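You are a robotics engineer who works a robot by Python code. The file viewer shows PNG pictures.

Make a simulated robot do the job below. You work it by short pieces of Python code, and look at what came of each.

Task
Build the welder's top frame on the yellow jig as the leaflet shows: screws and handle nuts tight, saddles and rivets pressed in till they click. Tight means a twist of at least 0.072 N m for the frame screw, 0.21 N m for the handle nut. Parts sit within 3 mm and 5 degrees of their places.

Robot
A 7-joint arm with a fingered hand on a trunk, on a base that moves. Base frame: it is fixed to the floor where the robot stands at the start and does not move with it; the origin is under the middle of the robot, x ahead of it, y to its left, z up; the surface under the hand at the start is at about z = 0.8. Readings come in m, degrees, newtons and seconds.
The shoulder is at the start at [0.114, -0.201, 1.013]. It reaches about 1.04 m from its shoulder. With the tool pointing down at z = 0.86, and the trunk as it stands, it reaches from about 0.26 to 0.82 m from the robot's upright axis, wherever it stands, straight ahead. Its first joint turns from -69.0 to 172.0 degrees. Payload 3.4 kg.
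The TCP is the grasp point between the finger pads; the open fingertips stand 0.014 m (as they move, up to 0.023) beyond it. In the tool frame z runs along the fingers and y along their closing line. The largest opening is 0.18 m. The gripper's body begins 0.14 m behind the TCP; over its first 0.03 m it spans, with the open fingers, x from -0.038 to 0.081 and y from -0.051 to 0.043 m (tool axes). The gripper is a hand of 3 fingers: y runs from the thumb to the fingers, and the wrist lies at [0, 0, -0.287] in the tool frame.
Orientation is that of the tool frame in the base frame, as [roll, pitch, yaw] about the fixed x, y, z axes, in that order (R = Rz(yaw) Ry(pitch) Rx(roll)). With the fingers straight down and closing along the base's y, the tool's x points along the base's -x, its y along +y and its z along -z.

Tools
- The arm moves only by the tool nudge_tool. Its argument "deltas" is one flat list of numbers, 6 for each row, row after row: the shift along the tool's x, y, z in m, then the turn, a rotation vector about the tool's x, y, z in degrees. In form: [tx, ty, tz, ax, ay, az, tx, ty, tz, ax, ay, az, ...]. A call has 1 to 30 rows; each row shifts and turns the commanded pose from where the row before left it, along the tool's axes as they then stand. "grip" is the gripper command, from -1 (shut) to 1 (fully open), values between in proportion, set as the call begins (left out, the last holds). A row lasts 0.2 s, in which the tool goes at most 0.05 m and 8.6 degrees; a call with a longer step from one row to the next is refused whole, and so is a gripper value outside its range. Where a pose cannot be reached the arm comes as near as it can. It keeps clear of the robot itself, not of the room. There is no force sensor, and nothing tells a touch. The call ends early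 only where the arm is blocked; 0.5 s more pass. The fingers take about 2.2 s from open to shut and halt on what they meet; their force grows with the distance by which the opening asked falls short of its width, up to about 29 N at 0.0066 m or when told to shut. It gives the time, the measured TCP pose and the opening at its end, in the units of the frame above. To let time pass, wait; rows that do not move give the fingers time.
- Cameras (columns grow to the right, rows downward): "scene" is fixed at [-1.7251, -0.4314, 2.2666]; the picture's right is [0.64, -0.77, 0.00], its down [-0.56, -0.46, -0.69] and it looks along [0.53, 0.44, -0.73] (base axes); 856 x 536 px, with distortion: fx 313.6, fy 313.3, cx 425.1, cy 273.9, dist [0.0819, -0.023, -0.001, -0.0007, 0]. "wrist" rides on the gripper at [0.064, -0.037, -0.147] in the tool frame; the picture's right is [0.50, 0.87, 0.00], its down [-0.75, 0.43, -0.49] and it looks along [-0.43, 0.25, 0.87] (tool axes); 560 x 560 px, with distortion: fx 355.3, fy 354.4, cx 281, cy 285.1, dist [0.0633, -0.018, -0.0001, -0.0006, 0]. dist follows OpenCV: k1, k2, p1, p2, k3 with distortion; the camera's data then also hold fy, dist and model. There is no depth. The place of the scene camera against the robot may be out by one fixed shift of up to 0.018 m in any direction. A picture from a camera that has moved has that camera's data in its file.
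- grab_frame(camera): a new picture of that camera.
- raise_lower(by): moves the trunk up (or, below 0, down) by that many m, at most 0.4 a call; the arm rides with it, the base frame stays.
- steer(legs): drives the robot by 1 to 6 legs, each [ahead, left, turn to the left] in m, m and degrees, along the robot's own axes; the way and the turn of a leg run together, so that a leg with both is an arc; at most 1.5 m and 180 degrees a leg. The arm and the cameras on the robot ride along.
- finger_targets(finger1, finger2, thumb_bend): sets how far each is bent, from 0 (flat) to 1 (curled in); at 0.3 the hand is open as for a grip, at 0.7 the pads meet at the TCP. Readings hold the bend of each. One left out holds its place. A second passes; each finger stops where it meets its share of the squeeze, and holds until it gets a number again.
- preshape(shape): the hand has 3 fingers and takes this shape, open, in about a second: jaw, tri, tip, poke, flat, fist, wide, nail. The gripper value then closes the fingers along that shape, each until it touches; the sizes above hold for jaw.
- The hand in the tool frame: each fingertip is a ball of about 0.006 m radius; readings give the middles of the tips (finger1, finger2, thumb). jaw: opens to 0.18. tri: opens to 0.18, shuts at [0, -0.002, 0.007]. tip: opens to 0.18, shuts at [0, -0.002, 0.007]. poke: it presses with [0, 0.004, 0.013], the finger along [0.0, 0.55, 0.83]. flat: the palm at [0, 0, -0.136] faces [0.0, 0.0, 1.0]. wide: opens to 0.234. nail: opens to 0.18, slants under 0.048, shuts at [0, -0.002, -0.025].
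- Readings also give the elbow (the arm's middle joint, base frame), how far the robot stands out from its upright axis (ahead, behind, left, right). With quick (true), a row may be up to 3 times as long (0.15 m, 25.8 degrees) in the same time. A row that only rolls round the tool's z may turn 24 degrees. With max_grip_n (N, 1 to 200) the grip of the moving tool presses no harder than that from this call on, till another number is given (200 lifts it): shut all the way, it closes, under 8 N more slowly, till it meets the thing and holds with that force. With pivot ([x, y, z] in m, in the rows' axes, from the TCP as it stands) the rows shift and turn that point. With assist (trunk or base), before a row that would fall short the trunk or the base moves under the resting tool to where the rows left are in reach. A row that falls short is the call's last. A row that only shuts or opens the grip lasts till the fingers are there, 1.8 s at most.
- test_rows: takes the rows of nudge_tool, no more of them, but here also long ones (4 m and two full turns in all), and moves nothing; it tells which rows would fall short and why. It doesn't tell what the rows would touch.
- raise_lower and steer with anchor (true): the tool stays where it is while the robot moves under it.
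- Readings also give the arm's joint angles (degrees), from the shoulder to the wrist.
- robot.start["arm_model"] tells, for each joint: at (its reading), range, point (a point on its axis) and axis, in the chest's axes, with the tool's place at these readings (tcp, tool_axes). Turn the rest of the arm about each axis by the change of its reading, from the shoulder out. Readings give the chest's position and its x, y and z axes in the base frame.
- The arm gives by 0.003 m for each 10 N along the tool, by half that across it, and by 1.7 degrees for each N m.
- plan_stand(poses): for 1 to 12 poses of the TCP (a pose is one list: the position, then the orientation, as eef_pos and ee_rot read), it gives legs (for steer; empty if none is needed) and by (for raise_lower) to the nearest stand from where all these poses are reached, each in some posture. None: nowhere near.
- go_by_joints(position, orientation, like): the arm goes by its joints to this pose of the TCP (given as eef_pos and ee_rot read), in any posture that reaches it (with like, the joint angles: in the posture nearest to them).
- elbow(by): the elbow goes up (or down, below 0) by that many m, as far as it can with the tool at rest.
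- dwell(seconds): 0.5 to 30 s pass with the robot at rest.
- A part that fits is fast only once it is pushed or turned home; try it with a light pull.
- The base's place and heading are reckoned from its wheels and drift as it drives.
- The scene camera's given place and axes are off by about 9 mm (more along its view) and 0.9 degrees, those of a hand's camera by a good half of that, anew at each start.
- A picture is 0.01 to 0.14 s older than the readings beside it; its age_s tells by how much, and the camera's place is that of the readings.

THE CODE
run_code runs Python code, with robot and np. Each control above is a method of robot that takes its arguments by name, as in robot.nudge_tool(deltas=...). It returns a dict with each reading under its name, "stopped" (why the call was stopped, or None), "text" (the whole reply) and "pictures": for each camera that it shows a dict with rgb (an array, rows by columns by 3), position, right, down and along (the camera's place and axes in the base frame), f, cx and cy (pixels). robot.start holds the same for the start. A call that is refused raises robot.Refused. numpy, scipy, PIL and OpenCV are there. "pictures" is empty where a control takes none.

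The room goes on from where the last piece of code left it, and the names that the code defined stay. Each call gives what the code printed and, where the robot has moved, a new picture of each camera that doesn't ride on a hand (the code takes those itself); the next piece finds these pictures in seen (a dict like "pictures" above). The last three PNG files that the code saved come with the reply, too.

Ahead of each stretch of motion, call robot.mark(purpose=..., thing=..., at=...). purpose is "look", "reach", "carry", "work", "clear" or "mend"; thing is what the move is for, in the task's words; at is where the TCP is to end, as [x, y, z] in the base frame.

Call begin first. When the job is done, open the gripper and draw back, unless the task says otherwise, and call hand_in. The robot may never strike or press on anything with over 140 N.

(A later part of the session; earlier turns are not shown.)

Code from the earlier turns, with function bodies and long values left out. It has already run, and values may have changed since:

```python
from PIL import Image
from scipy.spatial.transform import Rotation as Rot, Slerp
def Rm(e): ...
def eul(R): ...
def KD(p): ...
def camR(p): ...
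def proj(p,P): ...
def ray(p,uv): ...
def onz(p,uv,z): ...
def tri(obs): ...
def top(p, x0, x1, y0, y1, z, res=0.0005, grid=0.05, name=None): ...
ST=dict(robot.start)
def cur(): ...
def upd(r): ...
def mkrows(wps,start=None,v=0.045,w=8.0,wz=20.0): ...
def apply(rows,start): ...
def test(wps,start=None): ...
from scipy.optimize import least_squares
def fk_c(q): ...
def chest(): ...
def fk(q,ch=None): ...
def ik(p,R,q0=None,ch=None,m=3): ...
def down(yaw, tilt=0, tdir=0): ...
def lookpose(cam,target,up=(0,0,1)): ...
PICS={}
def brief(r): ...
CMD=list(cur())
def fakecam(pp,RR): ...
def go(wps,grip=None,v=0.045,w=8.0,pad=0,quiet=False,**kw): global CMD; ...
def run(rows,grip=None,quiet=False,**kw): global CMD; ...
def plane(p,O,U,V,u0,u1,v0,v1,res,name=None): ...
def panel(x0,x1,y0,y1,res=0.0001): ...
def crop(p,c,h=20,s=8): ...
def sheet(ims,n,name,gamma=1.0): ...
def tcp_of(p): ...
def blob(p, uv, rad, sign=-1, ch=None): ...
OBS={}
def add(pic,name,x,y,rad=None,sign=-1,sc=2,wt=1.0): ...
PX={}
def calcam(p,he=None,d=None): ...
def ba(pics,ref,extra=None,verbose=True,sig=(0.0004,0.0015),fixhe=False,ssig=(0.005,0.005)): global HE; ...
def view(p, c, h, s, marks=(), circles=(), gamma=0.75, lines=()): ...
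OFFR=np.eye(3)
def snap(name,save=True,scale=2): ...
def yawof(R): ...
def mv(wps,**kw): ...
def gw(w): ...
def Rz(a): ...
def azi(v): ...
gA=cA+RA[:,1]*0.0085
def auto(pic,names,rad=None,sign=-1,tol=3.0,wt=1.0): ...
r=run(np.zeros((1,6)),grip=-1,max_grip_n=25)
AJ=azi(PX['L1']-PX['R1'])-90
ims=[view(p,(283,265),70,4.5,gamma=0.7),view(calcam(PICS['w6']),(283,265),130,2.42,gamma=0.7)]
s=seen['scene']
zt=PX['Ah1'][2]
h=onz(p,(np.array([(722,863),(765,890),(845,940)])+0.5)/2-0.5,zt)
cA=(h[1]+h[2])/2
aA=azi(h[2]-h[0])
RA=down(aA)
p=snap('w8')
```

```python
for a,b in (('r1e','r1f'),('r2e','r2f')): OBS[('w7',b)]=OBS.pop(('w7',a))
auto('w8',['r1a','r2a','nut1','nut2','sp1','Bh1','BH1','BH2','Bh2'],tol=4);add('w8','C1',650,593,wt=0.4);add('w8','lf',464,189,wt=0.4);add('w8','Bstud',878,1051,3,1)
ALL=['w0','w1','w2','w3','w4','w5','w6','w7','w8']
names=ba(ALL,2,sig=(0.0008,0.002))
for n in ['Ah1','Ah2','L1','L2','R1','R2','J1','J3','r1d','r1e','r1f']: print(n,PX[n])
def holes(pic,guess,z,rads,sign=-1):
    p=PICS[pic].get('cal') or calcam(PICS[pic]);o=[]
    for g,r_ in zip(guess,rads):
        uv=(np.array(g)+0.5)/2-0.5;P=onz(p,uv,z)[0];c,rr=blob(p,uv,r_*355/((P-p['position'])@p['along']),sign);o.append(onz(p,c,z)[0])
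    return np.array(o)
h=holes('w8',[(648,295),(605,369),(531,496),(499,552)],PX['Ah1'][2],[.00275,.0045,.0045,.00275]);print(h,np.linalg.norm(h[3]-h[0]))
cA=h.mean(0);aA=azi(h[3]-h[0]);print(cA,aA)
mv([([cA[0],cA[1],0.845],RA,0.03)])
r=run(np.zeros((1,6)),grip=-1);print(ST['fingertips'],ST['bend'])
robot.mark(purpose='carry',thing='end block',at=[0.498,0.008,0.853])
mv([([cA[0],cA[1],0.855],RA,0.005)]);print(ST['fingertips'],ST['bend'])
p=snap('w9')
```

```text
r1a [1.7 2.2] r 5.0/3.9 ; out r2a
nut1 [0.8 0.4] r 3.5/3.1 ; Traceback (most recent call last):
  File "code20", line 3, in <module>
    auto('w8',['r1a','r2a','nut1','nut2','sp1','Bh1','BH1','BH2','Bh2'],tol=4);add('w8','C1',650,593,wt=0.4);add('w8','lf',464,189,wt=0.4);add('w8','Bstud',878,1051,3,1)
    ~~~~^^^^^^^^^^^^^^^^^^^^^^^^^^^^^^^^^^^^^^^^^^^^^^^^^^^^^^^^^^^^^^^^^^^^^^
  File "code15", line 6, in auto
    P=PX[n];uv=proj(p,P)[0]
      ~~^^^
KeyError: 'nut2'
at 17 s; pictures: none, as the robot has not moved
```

```python
auto('w8',['sp1','Bh1','BH1','BH2','Bh2'],tol=4);add('w8','nut2',716,1048,3);add('w8','r2a',444,16,5);add('w8','C1',650,593,wt=0.4);add('w8','lf',464,189,wt=0.4);add('w8','Bstud',878,1051,3,1)
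ALL=['w0','w1','w2','w3','w4','w5','w6','w7','w8']
names=ba(ALL,2,sig=(0.0008,0.002))
for n in ['Ah1','Ah2','L1','L2','R1','R2','J1','J3','r1d','r1e','r1f']: print(n,PX[n])
def holes(pic,guess,z,rads,sign=-1):
    p=PICS[pic].get('cal') or calcam(PICS[pic]);o=[]
    for g,r_ in zip(guess,rads):
        uv=(np.array(g)+0.5)/2-0.5;P=onz(p,uv,z)[0];c,rr=blob(p,uv,r_*355/((P-p['position'])@p['along']),sign);o.append(onz(p,c,z)[0])
    return np.array(o)
h=holes('w8',[(648,295),(605,369),(531,496),(499,552)],PX['Ah1'][2],[.00275,.0045,.0045,.00275]);print(h,np.linalg.norm(h[3]-h[0]))
cA=h.mean(0);aA=azi(h[3]-h[0]);print(cA,aA)
mv([([cA[0],cA[1],0.845],RA,0.03)])
r=run(np.zeros((1,6)),grip=-1);print(ST['fingertips'],ST['bend'])
robot.mark(purpose='carry',thing='end block',at=[0.498,0.008,0.853])
mv([([cA[0],cA[1],0.855],RA,0.005)]);print(ST['fingertips'],ST['bend'])
p=snap('w9')
```

```text
sp1 [0.9 0.3] r 5.1/4.9 ; Bh1 [0.7 0.3] r 2.3/2.8 ; BH1 [0.6 0.4] r 3.5/4.4 ; BH2 [0.6 0.4] r 3.2/4.1 ; Bh2 [0.6 0.4] r 1.9/2.4 ; 
HE mm [ 5.81 -4.28 -4.18] deg [-0.01 -0.03  0.14] sd [1.05 0.96 2.45] [0.11 0.14 0.21]
stands [0, 1] [[-1.58 -1.62 -0.  ]
 [ 1.79  1.4   0.03]]
w0 rms 0.33 [-0.04 -0.04 -0.14 -0.08 -0.01 -0.  ] [('lf', 1.4)]
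w1 rms 0.29 [ 0.04  0.04  0.55 -0.   -0.02  0.01] []
w2 rms 0.46 [-0.02 -0.19 -1.11  0.02  0.04 -0.  ] []
w3 rms 0.34 [ 0.1   0.52 -0.23  0.03  0.01 -0.03] []
w4 rms 0.38 [-0.38 -0.54 -0.12 -0.02 -0.    0.02] [('J1', 1.0), ('Ac4', 1.1)]
w5 rms 0.15 [ 0.02 -0.19  0.66  0.01  0.03  0.04] []
w6 rms 0.18 [-0.41  0.99 -0.08  0.01  0.    0.  ] []
w7 rms 0.4 [-0.08 -0.17 -0.06  0.05 -0.01 -0.05] [('lf', 1.4)]
w8 rms 0.34 [ 0.91 -0.2   0.37 -0.03 -0.05  0.03] [('lf', 1.1)]
Ah1 [0.6047 0.231  0.814 ]
Ah2 [0.6031 0.3354 0.814 ]
L1 [0.4939 0.2826 0.8182]
L2 [0.4421 0.2768 0.8183]
R1 [0.5242 0.0099 0.8169]
R2 [0.4726 0.0044 0.8155]
J1 [0.5464 0.3416 0.8054]
J3 [ 0.5883 -0.0359  0.8055]
r1d [0.6471 0.0981 0.8071]
r1e [0.6552 0.0384 0.8068]
r1f [ 0.6629 -0.0212  0.807 ]
[[0.5961 0.2336 0.814 ]
 [0.5976 0.2597 0.814 ]
 [0.6004 0.3118 0.814 ]
 [0.6018 0.3378 0.814 ]] 0.10435503648223626
[0.599  0.2857 0.814 ] 86.84305378269039
t 18.2 pos [0.6007, 0.285, 0.8441] rot [179.9, -0.1, -93.3] w 0.0364 q [123.0, 31.4, -90.4, 99.6, -76.9, 95.1, 71.8] stop None
   meas-cmd mm [-0.1  2.9  0.1] deg [-0.09  0.11  0.14]
t 20.2 pos [0.6008, 0.2851, 0.8439] rot [179.9, -0.1, -93.3] w 0.0031 q [123.0, 31.4, -90.4, 99.6, -76.9, 95.0, 71.8] stop None
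   meas-cmd mm [ 0.   3.  -0.1] deg [-0.09  0.11  0.14]
[[0.0046, -0.0009, 0.0058], [-0.0017, 0.0031, 0.0051], [-0.0002, -0.0021, 0.0039]] [0.71, 0.71, 0.74]
t 21.3 pos [0.5977, 0.2845, 0.8532] rot [179.8, -0.1, -93.3] w 0.0002 q [123.7, 31.4, -89.9, 99.2, -76.2, 95.9, 71.7] stop None
   meas-cmd mm [-3.1  2.4 -0.8] deg [-0.09  0.21  0.14]
[[-0.0209, -0.0237, -0.0106], [0.0371, -0.0063, -0.0145], [0.0003, 0.0213, -0.0056]] [0.82, 0.83, 0.82]
w9 pose [0.5993 0.2855 0.8545] yaw 86.76 tilt [ 0.02 -0.21] | meas-cmd [-1.5  3.4  0.5] [-0.21 -0.02  0.2 ]
at 22 s; pictures: scene, w9.png
```

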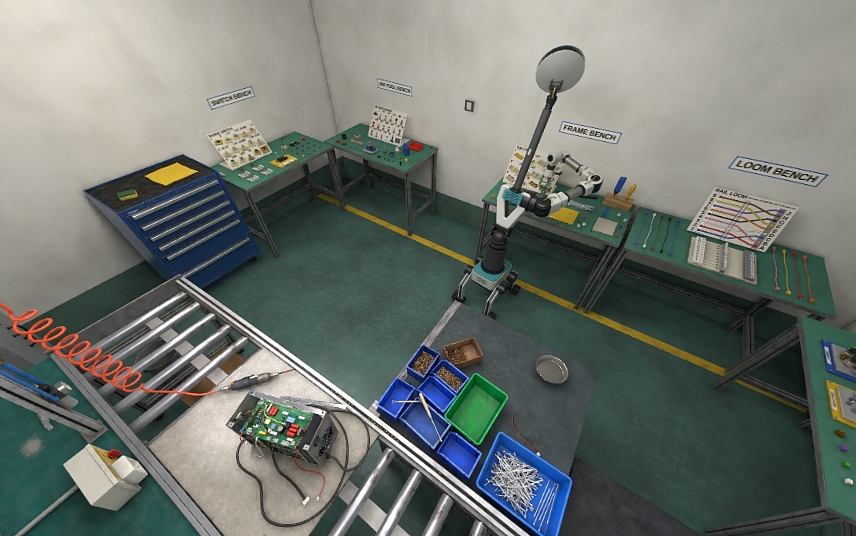

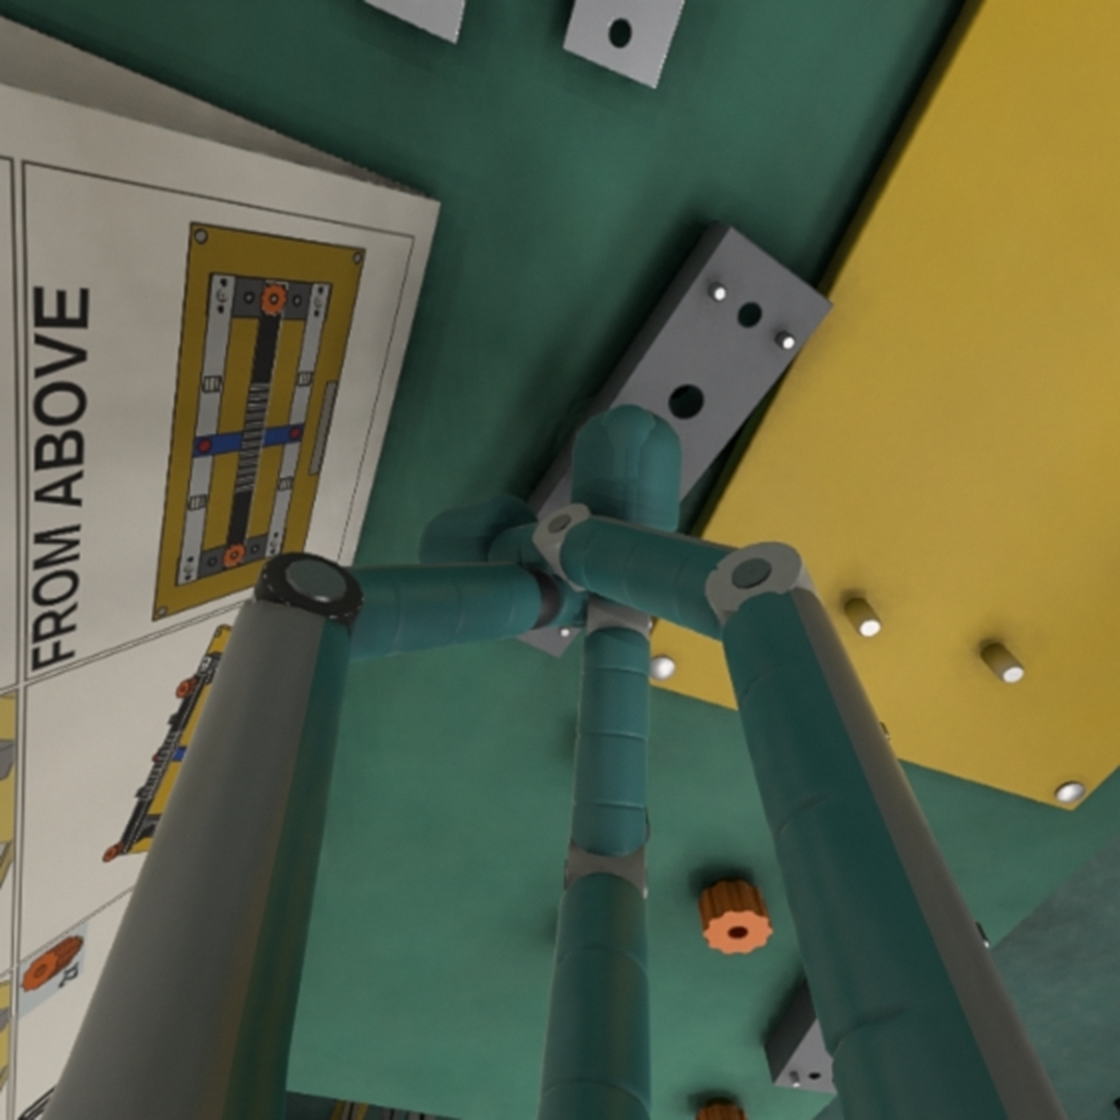

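```python
def fitpose(p,model,uvs,T0,prior=None):
    model=np.array(model,float);uvs=np.array(uvs,float)
    def f(x):
        R=Rot.from_rotvec(x[3:]).as_matrix()@T0[1];e=(proj(p,T0[0]+x[:3]+model@R.T)-uvs).ravel()/0.3
        return e if prior is None else np.r_[e,x/np.array(prior)]
    s=least_squares(f,np.zeros(6),x_scale=0.001,loss='soft_l1',f_scale=2)
    sd=np.sqrt(np.diag(np.linalg.inv(s.jac.T@s.jac)))
    return T0[0]+s.x[:3],Rot.from_rotvec(s.x[3:]).as_matrix()@T0[1],s.fun[:2*len(model)].reshape(-1,2)*0.3,sd
def px(*a): return (np.array(a,float).reshape(-1,2)+0.5)/2-0.5
# small pins' height from w5/w6
for a,b in (((600,283),(613,315)),((674,328),(705,371)),((427,594),(403,676)),((490,623),(479,707))):
    print(tri([(PICS['w5']['cal'],px(a)[0]),(PICS['w6']['cal'],px(b)[0])]))
p=calcam(PICS['w9'])
model=[(-.052,0,0),(-.026,0,0),(-.052,-.011,.006),(-.052,.011,.006),(.052,.011,.006),(-.065,-.017,0),(-.065,.017,0),(.065,.017,0)]
uv=px((750,315),(686,401),(719,293),(788,342),(565,631),(731,228),(832,303),(559,657))
t,R,e,sd=fitpose(p,model,uv,(cA,Rz(aA)));print(t,eul(R),e,sd)
print('stud top',t+R@[0,0,0.063],'bottom corners',[np.round(t+R@[a,b,-0.014],4) for a in(-.065,.065) for b in (-.017,.017)])
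a_,R_=p['pose'];print('tips',a_+np.array(ST['fingertips'])@R_.T)
view(p,(310,250),140,4,lines=[np.array([t,t+R@[0,0,0.063]]),t+np.array([(-.065,-.017,0),(-.065,.017,0),(.065,.017,0),(.065,-.017,0),(-.065,-.017,0)])@R.T]).save('a.png')
s=seen['scene'];Image.fromarray(s['rgb']).crop((520,150,590,210)).resize((1050,900),Image.BICUBIC).save('c.png')
```

```text
(array([0.6157, 0.2313, 0.817 ]), [array([ 0., -0.]), array([-0.,  0.])])
(array([0.595 , 0.2302, 0.8231]), [array([-0.,  0.]), array([ 0., -0.])])
(array([0.6142, 0.3362, 0.8163]), [array([-0.2, -0. ]), array([0.2, 0. ])])
(array([0.5915, 0.3371, 0.8143]), [array([-0., -0.]), array([0.1, 0. ])])
[0.5844 0.2733 0.8129] [-0.7298 -1.3902 83.7486] [[-0.7691 -0.2467]
 [ 0.1303 -0.6255]
 [ 0.7276  0.1565]
 [-0.2141  0.3527]
 [ 0.2998  0.1017]
 [-0.4493 -0.6314]
 [ 0.3291  1.5672]
 [-0.0674 -0.0173]] [0.0002 0.0001 0.0006 0.0077 0.0196 0.0029]
stud top [0.5835 0.2719 0.8759] bottom corners [array([0.5945, 0.2072, 0.7976]), array([0.5607, 0.2109, 0.7971]), array([0.6086, 0.3364, 0.8007]), array([0.5748, 0.3401, 0.8003])]
tips [[0.6241 0.3051 0.865 ]
 [0.6035 0.2482 0.8691]
 [0.578  0.2865 0.86  ]]
at 22 s; pictures: a.png, c.png
```

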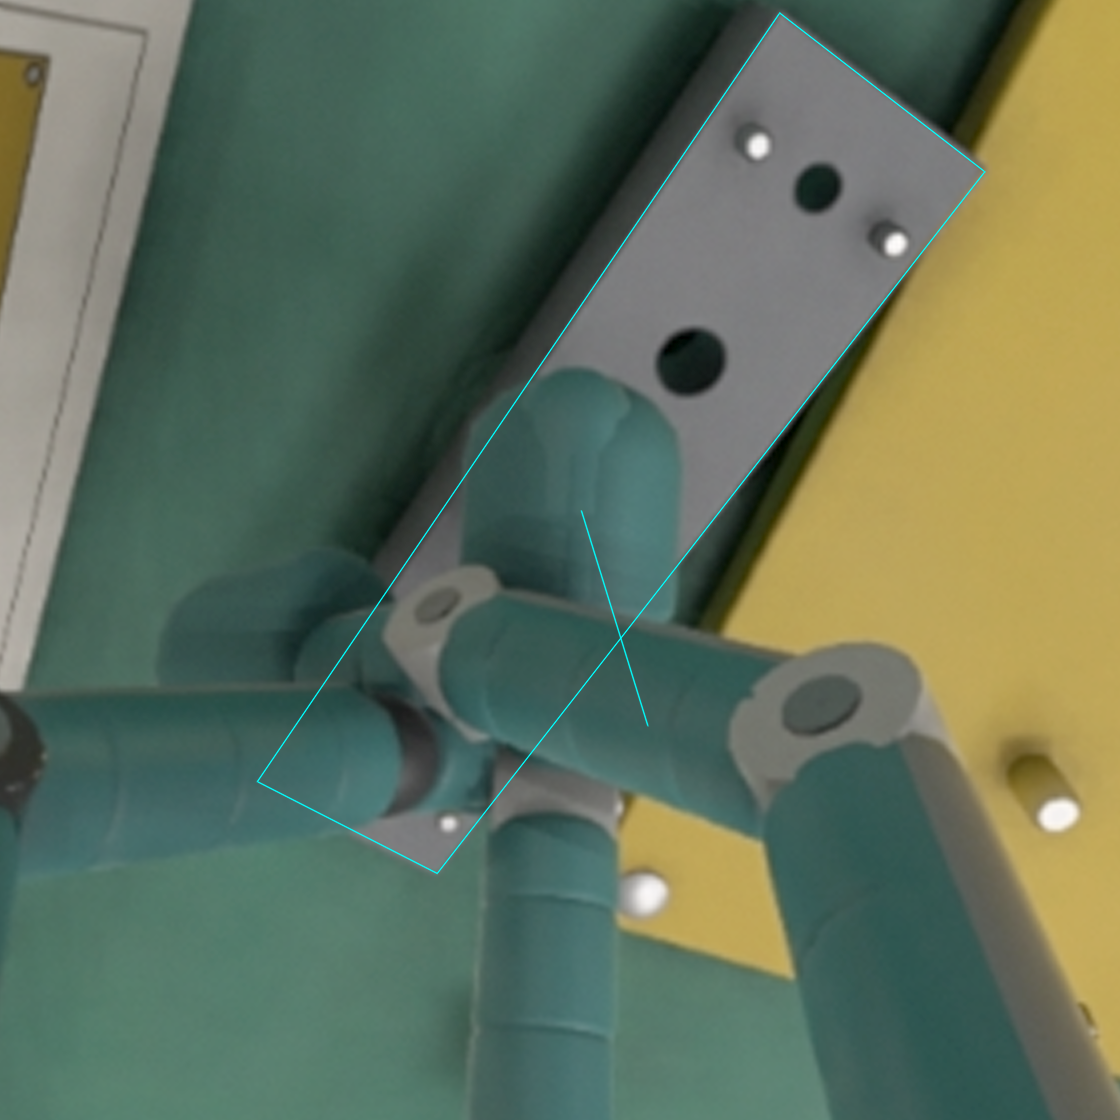

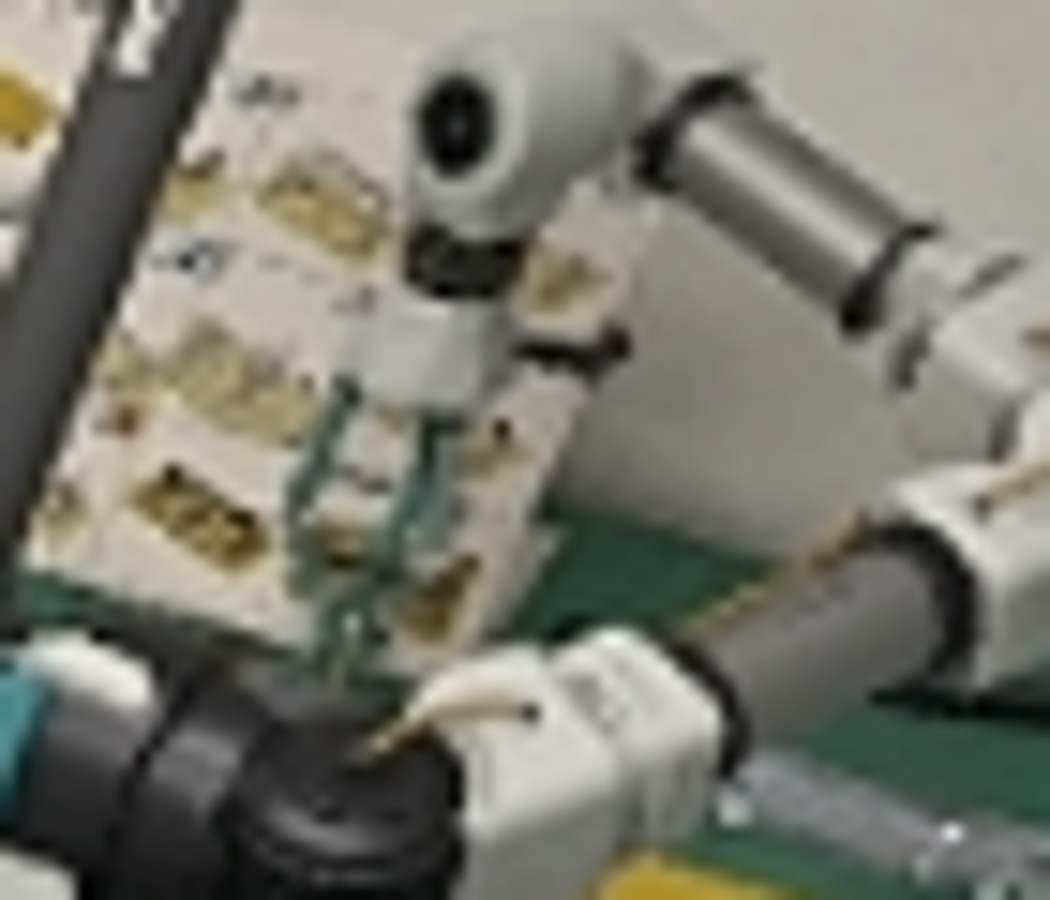

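```python
robot.mark(purpose='mend',thing='end block',at=[0.599,0.2857,0.9])
mv([([cA[0],cA[1],0.866],RA,0.006)]);print(ST['fingertips'],ST['bend'])
p=snap('w10')
```

```text
t 22.9 pos [0.5992, 0.2851, 0.8652] rot [179.9, -0.1, -93.3] w 0.0002 q [124.4, 31.1, -89.4, 98.5, -75.5, 96.8, 71.5] stop None
   meas-cmd mm [-1.6  3.   0.2] deg [-0.09  0.11  0.14]
[[0.0023, -0.0123, 0.0038], [0.0149, 0.0018, 0.0013], [-0.0002, 0.005, 0.0046]] [0.73, 0.75, 0.71]
w10 pose [0.599  0.2856 0.8642] yaw 86.72 tilt [ 0.11 -0.18] | meas-cmd [-1.7  3.5 -0.8] [-0.18 -0.11  0.16]
at 23 s; pictures: scene, w10.png
```

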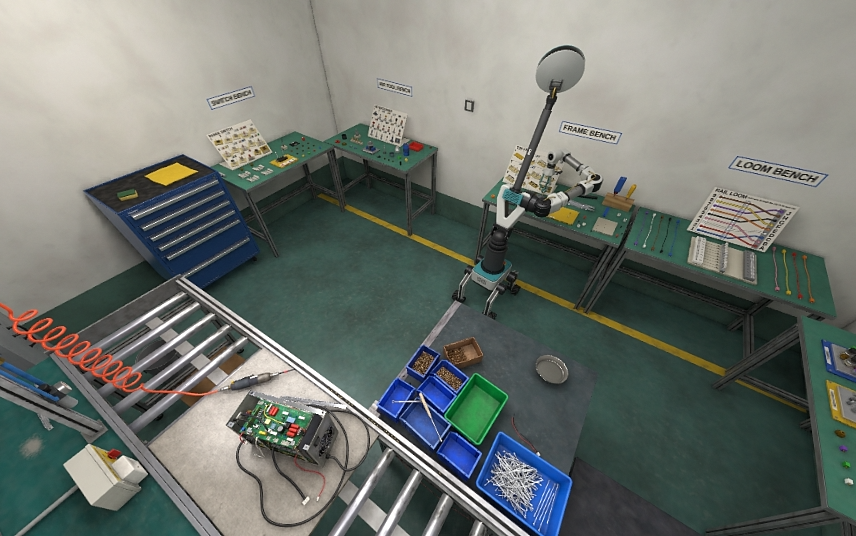

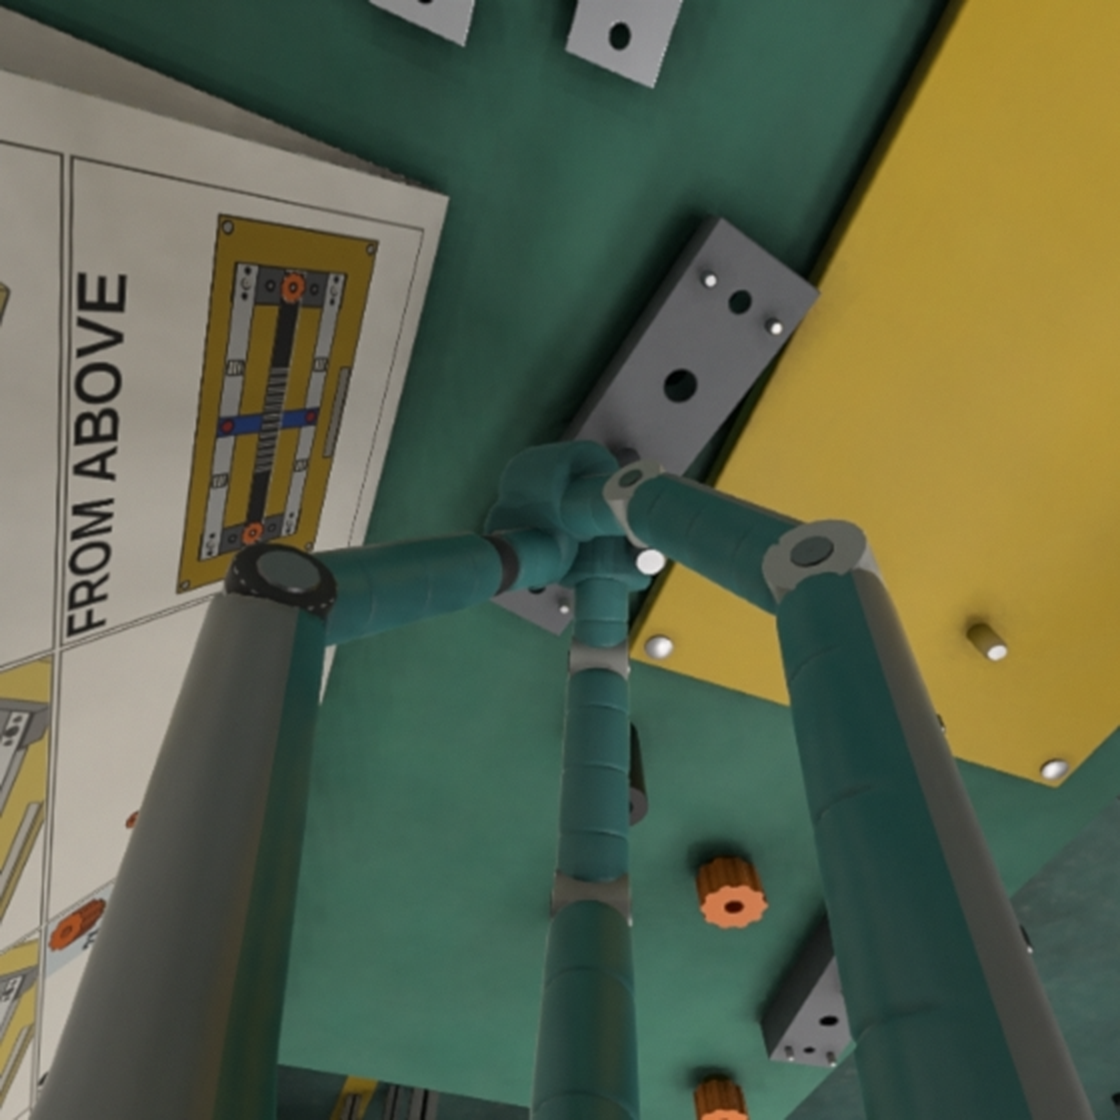

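```python
p=calcam(PICS['w10']);zt=PX['Ah1'][2]
h=holes('w10',[(739,301),(680,385)],zt,[.00275,.0045]);st=onz(p,blob(p,px(650,562)[0],7,1)[0],zt+0.063)[0];print(h,st)
mv([([cA[0],cA[1],0.897],RA,0.02)])
cA=st.copy();aA=azi(st-h[0]);RA=down(aA);print(cA,aA)
mv([([cA[0],cA[1],0.897],RA,0.01)],grip=gw(0.03));print(ST['fingertips'],ST['bend'])
p=snap('w11')
```

```text
[[0.5803 0.2204 0.814 ]
 [0.5829 0.2463 0.814 ]] [0.5853 0.2724 0.877 ]
t 26.2 pos [0.5987, 0.2863, 0.8967] rot [179.8, -0.1, -93.3] w 0.0002 q [126.6, 30.5, -87.8, 96.7, -73.3, 99.5, 71.0] stop None
   meas-cmd mm [-2.1  4.2  0.7] deg [-0.09  0.21  0.14]
[0.5853 0.2724 0.877 ] 84.49867069527792
t 27.2 pos [0.586, 0.2716, 0.8971] rot [-179.9, -0.2, -95.5] w 0.0295 q [126.9, 33.0, -87.6, 100.2, -73.0, 99.5, 74.3] stop None
   meas-cmd mm [-1.1  2.8  1.1] deg [-0.21 -0.08  0.  ]
[[0.0186, 0.01, 0.007], [-0.0184, 0.0104, 0.0072], [-0.0001, -0.0211, 0.0077]] [0.63, 0.63, 0.64]
w11 pose [0.5844 0.2731 0.8959] yaw 84.56 tilt [ 0.2 -0.3] | meas-cmd [-2.7  4.3 -0.1] [-0.3  -0.2   0.06]
at 27 s; pictures: scene, w11.png
```

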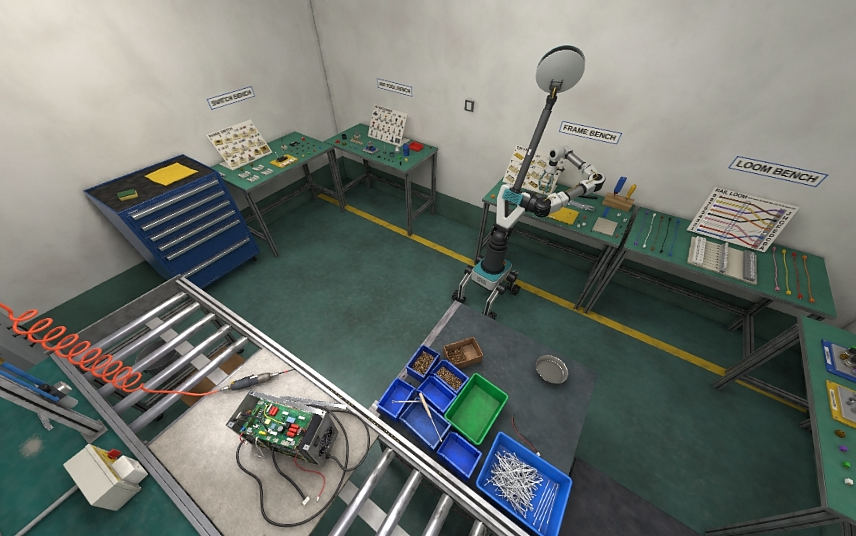

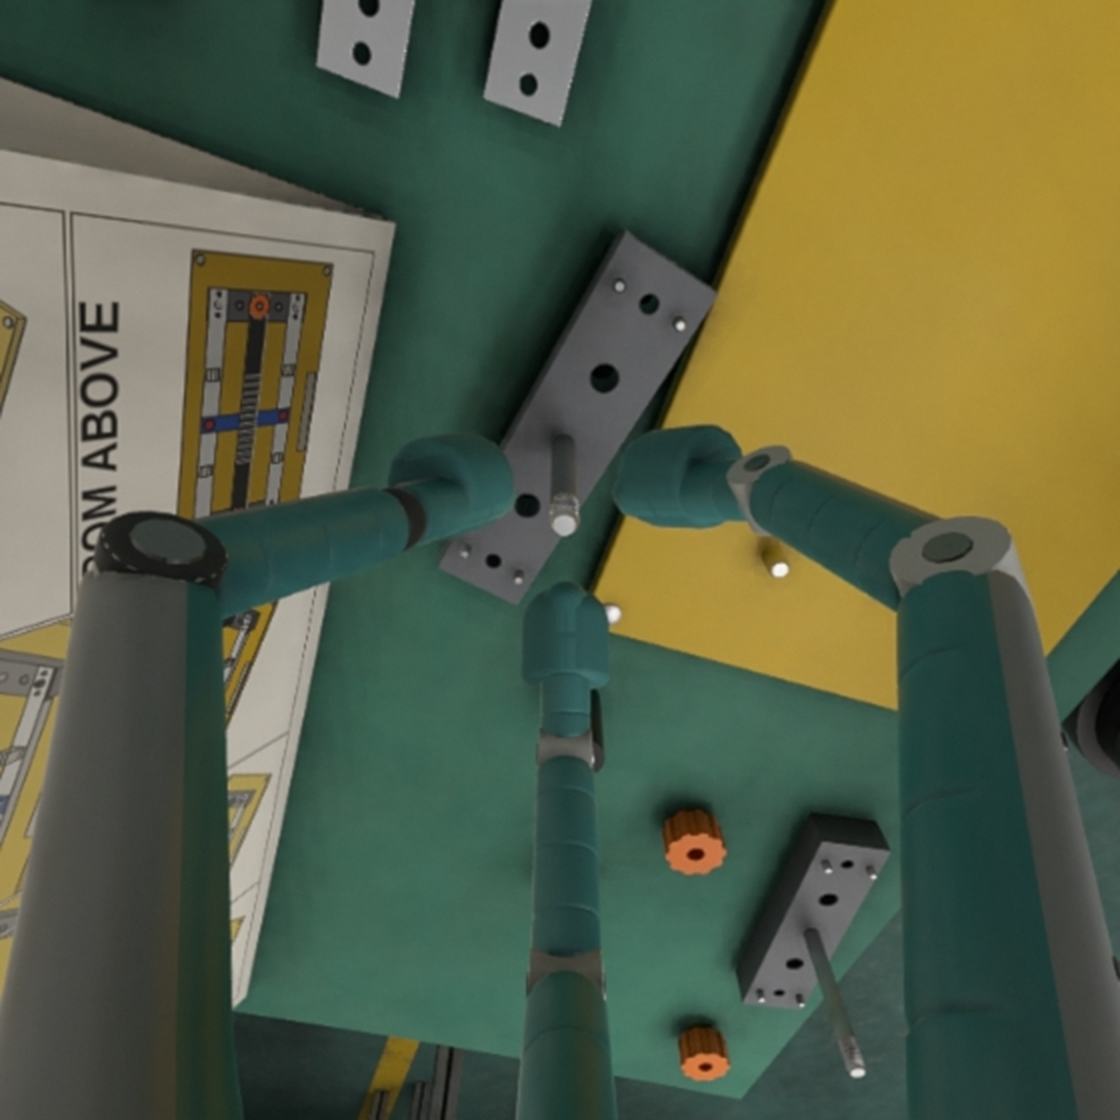

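```python
def tips(): 
    t=np.array(ST['fingertips'])*1000;print('   tips',np.round(t,1).tolist(),'bend',ST['bend'],'w',ST['gripper_width'])
h=holes('w11',[(649,303),(604,378),(527,504),(493,560)],zt,[.00275,.0045,.0045,.00275]);print(h,np.linalg.norm(h[3]-h[0]))
cA=(h[0]+h[3])/2;aA=azi(h[3]-h[0]);print(cA,aA);RA=down(aA)
OFF=np.array([-0.0019,0.0036,0.0003])
mv([([cA[0],cA[1],0.845],RA,0.03)],grip=gw(0.02))
r=run(np.zeros((1,6)),grip=gw(0.004),max_grip_n=6);tips()
p=snap('w12')
```

```text
[[0.5797 0.2217 0.814 ]
 [0.5823 0.2477 0.814 ]
 [0.5875 0.2996 0.814 ]
 [0.5902 0.3257 0.814 ]] 0.1044675910990008
[0.5849 0.2737 0.814 ] 84.2057817335535
t 28.2 pos [0.5864, 0.2736, 0.8444] rot [-179.9, -0.2, -95.9] w 0.0205 q [122.5, 33.6, -90.1, 102.8, -77.2, 95.2, 75.7] stop None
   meas-cmd mm [-0.4  3.5 -0.3] deg [-0.21 -0.08 -0.11]
t 29.2 pos [0.5865, 0.2735, 0.8439] rot [-179.9, -0.2, -95.9] w 0.0056 q [122.4, 33.6, -90.1, 102.8, -77.2, 95.2, 75.6] stop None
   meas-cmd mm [-0.3  3.4 -0.8] deg [-0.21 -0.08 -0.11]
   tips [[7.3, 4.0, 6.6], [-7.8, 3.4, 6.6], [0.4, -7.1, 7.6]] bend [0.69, 0.69, 0.69] w 0.0056
w12 pose [0.5847 0.2748 0.8444] yaw 84.00 tilt [ 0.27 -0.3 ] | meas-cmd [-2.1  4.7 -0.3] [-0.3  -0.27 -0.21]
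at 29 s; pictures: scene, w12.png
```

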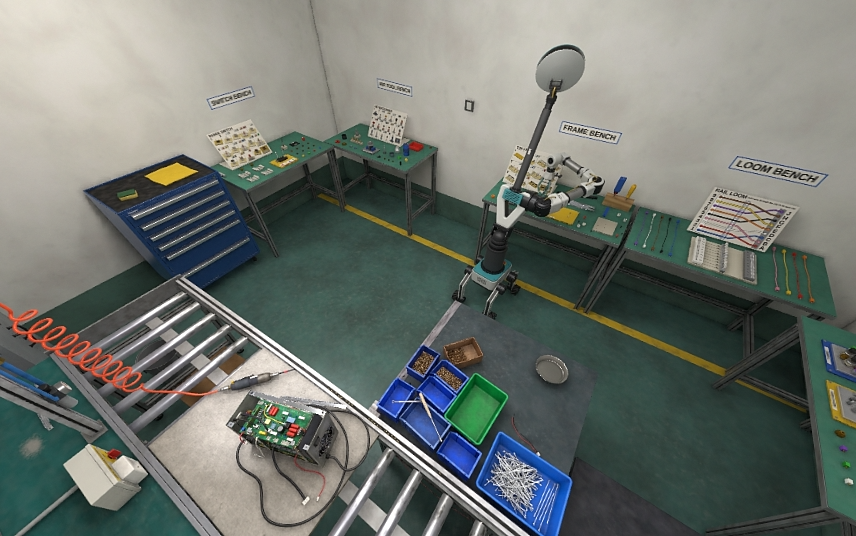

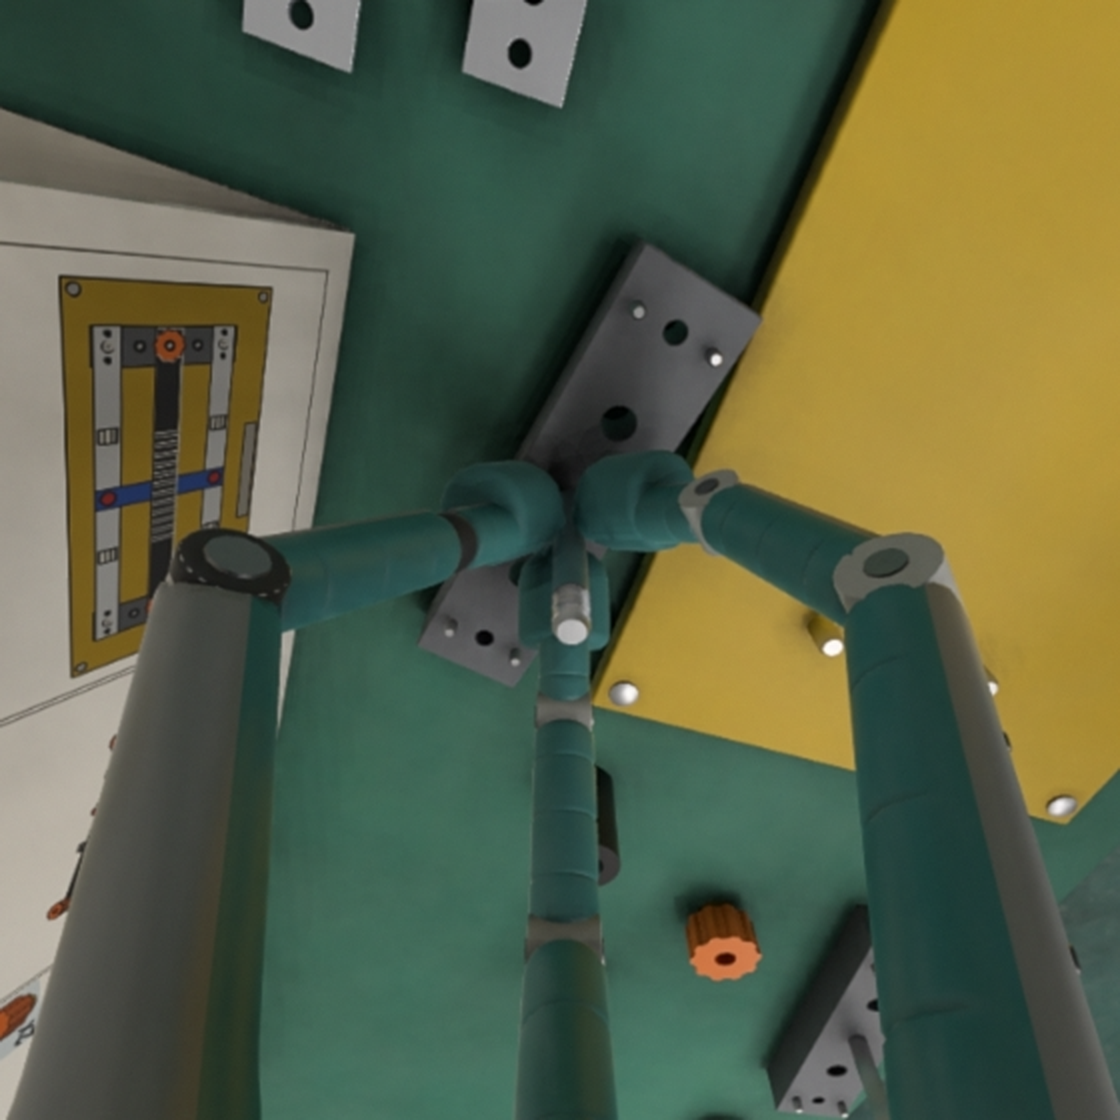

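```python
BM=np.array([(-.0522,0,0),(-.0261,0,0),(.0522,0,0),(-.0522,-.011,.005),(-.0522,.011,.005),(.0522,-.011,.005),(.0522,.011,.005),(0,0,0.063)])
BR=[.00275,.0045,.00275,.0014,.0014,.0014,.0014,.0028];BS=[-1,-1,-1,1,1,1,1,1]
def trackfit(pic,model,rads,signs,T0,prior=None,tol=5,it=2,show=True,use=None):
    p=calcam(PICS[pic]) if isinstance(pic,str) else pic;T=T0
    for _ in range(it):
        ms,us,ii=[],[],[]
        for i,(m,r_,s_) in enumerate(zip(model,rads,signs)):
            if use is not None and i not in use: continue
            P=T[0]+T[1]@m;uv=proj(p,P)[0]
            if not (5<uv[0]<555 and 5<uv[1]<555): continue
            rp=r_*355/((P-p['position'])@p['along']);c,rr=blob(p,uv,rp,s_)
            if np.linalg.norm(c-uv)<tol and 0.5*rp<rr<1.5*rp: ms.append(m);us.append(c);ii.append(i)
        t,R,e,sd=fitpose(p,ms,us,T0,prior or [0.01]*3+[0.1]*3);T=(t,R)
    a,Rt=p['pose'];tt,RR=Rt.T@(t-a),Rt.T@R
    if show: print('  used',ii,'rms %.2f'%np.sqrt((e**2).mean()),'world',t,np.round(eul(R),2),'tool mm',np.round(tt*1000,1),np.round(eul(RR),2),'sd',np.round(sd*np.r_[[1000]*3,[57.3]*3],2))
    return (t,R),(tt,RR)
Tw,Tt=trackfit('w12',BM,BR,BS,(cA,Rz(aA)))
robot.mark(purpose='carry',thing='end block',at=[0.498,0.008,0.853])
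mv([([cA[0]+0.001,cA[1],0.853],RA,0.004)]);tips()
p=snap('w13');a,R=p['pose']
Tw,Tt=trackfit('w13',BM,BR,BS,(a+R@Tt[0],R@Tt[1]))
```

```text
used [0, 1, 2, 3, 4, 5, 6, 7] rms 0.12 world [0.5848 0.2737 0.8148] [-0.22  0.07 84.23] tool mm [ 1.  -0.  29.7] [-179.93    0.2   179.77] sd [0.08 0.09 0.22 0.12 0.13 0.08]
t 30.4 pos [0.5863, 0.2731, 0.8537] rot [180.0, -0.2, -95.9] w 0.006 q [123.0, 33.5, -89.6, 102.3, -76.5, 95.9, 75.3] stop None
   meas-cmd mm [-1.5  3.   1. ] deg [-0.2   0.02 -0.11]
   tips [[8.4, 4.8, 6.2], [-7.7, 3.5, 7.0], [0.4, -7.1, 7.6]] bend [0.69, 0.69, 0.69] w 0.006
w13 pose [0.5855 0.274  0.8523] yaw 84.06 tilt [ 0.16 -0.31] | meas-cmd [-2.4  3.9 -0.4] [-0.31 -0.16 -0.14]
  used [0, 1, 2, 3, 4, 5, 6, 7] rms 0.10 world [0.5854 0.273  0.8226] [-1.14 -0.01 83.42] tool mm [ 0.9  0.  29.7] [ 179.05    0.3  -179.36] sd [0.08 0.09 0.22 0.12 0.14 0.08]
at 30 s; pictures: scene, w13.png
```

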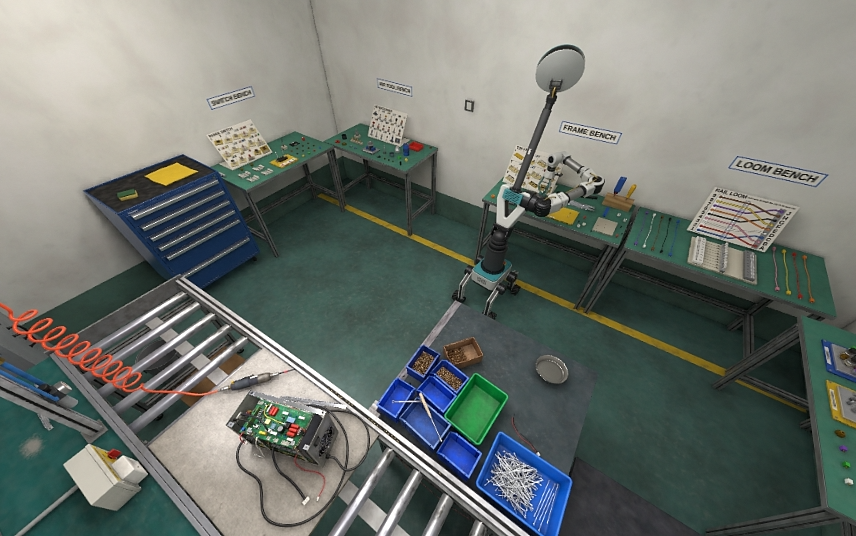

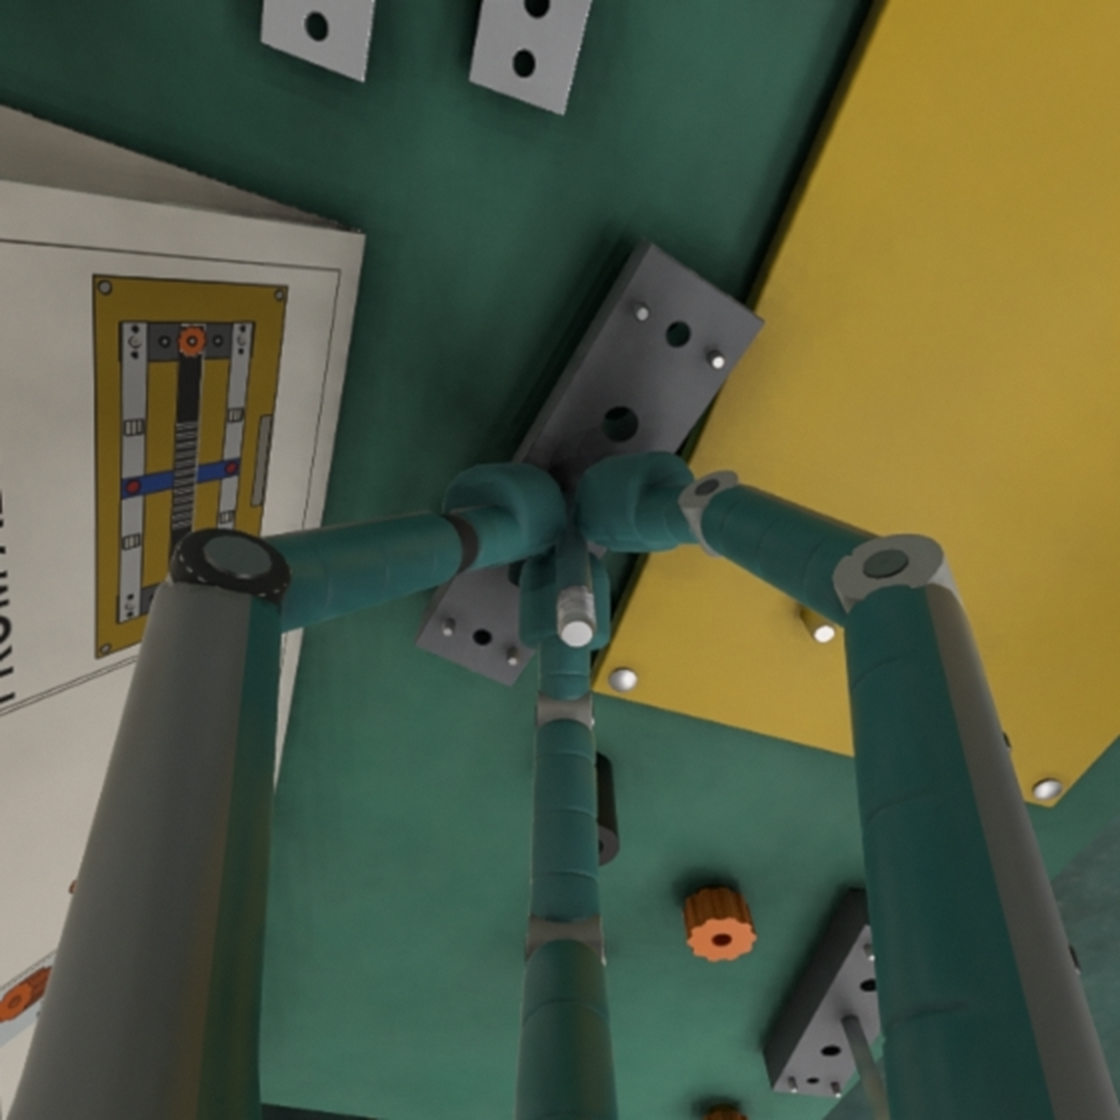

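```python
def smooth(wps,v=0.035,w=7.0,ramp=2,rnd=0.02,start=None):
    # one flowing path through the waypoints (measured-frame), eased at both ends; corners are rounded
    p0,R0=start if start is not None else CMD
    P=[p0];Rs=[R0]
    for wp in wps:
        P.append(np.array(wp[0],float)-OFF);Rs.append(Rs[-1] if wp[1] is None else OFFR.T@wp[1])
    P=np.array(P);rv=[Rot.from_matrix(Rs[i].T@Rs[i+1]).as_rotvec() for i in range(len(wps))]
    T=[0]
    for i,wp in enumerate(wps):
        vv=wp[2] if len(wp)>2 else v
        T.append(T[-1]+max(np.linalg.norm(P[i+1]-P[i])/vv,np.degrees(np.linalg.norm(rv[i]))/w,1e-6))
    T=np.array(T);n=max(1,int(np.ceil(T[-1]+ramp*0.999)))
    sp=np.array([min(1,(k+1)/(ramp+1),(n-k)/(ramp+1)) for k in range(n)])
    while sp.sum()<T[-1]-1e-9:
        n+=1;sp=np.array([min(1,(k+1)/(ramp+1),(n-k)/(ramp+1)) for k in range(n)])
    ts=np.cumsum(sp)/sp.sum()*T[-1];rows=[];pp,RR=p0,R0
    for t in ts:
        i=min(np.searchsorted(T,t-1e-9,'left')-1,len(wps)-1);i=max(i,0);f=(t-T[i])/(T[i+1]-T[i])
        pn=P[i]+f*(P[i+1]-P[i]);Rn=Rs[i]@Rot.from_rotvec(rv[i]*f).as_matrix()
        rows.append(np.r_[RR.T@(pn-pp),np.degrees(Rot.from_matrix(RR.T@Rn).as_rotvec())]);pp,RR=pn,Rn
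    return np.array(rows)
def flow(wps,grip=None,v=0.04,w=7.5,ramp=1,quiet=False,**kw): return run(smooth(wps,v,w,ramp),grip,quiet,**kw)
p7=PICS['w7']['cal']
for n,g in (('R1',(320,434)),('R2',(390,266))):
    c,rr=blob(p7,px(*g)[0],5.5,1,ch=[-0.5,0,1]);print(n,c,rr,OBS[('w7',n)][0],onz(p7,c,0.8182));PX[n]=onz(p7,c,0.8182)[0];OBS[('w7',n)]=(c,1.0)
print(np.linalg.norm(PX['R1']-PX['R2']),np.linalg.norm(PX['R1']-PX['L1']),np.linalg.norm(PX['R2']-PX['L2']),azi(PX['R1']-PX['R2']),azi(PX['L1']-PX['L2']),azi(PX['L1']-PX['R1']))
cR=(PX['R1']+PX['R2'])/2;cL=(PX['L1']+PX['L2'])/2;AJ=azi(cL-cR)-90;print(cR,cL,AJ)
flow([([0.586,0.272,0.872],RA,0.012),([cR[0],cR[1]+0.001,0.872],down(AJ+0.6))],v=0.03,w=6,ramp=2);tips()
p=snap('w14');a,R=p['pose']
Tw,Tt=trackfit('w14',BM,BR,BS,(a+R@Tt[0],R@Tt[1]))
```

```text
R1 [158.9279 217.3176] 5.263250140290947 [159.75 216.75] [[0.5241 0.0099 0.8182]]
R2 [193.8178 132.5315] 5.950053184355904 [195.25 132.75] [[0.4724 0.0041 0.8182]]
0.05211537528246376 0.27442157862474875 0.2744470479874986 6.380380391910974 6.352389108572234 96.32793667686256
[0.4983 0.007  0.8182] [0.468  0.2797 0.8182] 6.3263741320432985
t 34.2 pos [0.499, 0.0066, 0.8725] rot [-179.7, -0.2, -173.0] w 0.0059 q [130.5, 76.6, -90.5, 118.5, -75.6, 106.3, 126.7] stop None
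   meas-cmd mm [-1.2  2.2  0.8] deg [-0.32  0.16  0.07]
   tips [[8.4, 4.8, 6.2], [-6.9, 4.9, 6.5], [-0.1, -6.3, 6.6]] bend [0.69, 0.69, 0.69] w 0.0059
w14 pose [0.4976 0.0072 0.8718] yaw 6.98 tilt [-0.17 -0.5 ] | meas-cmd [-2.5  2.8  0.1] [-0.5   0.17  0.05]
  used [0, 1, 2, 3, 4, 5, 6] rms 0.30 world [0.496  0.0071 0.8429] [-0.24  1.16  7.85] tool mm [ 1.5  0.3 28.9] [-179.77   -0.92  179.12] sd [0.18 0.23 0.84 0.87 0.64 0.15]
at 34 s; pictures: scene, w14.png
```

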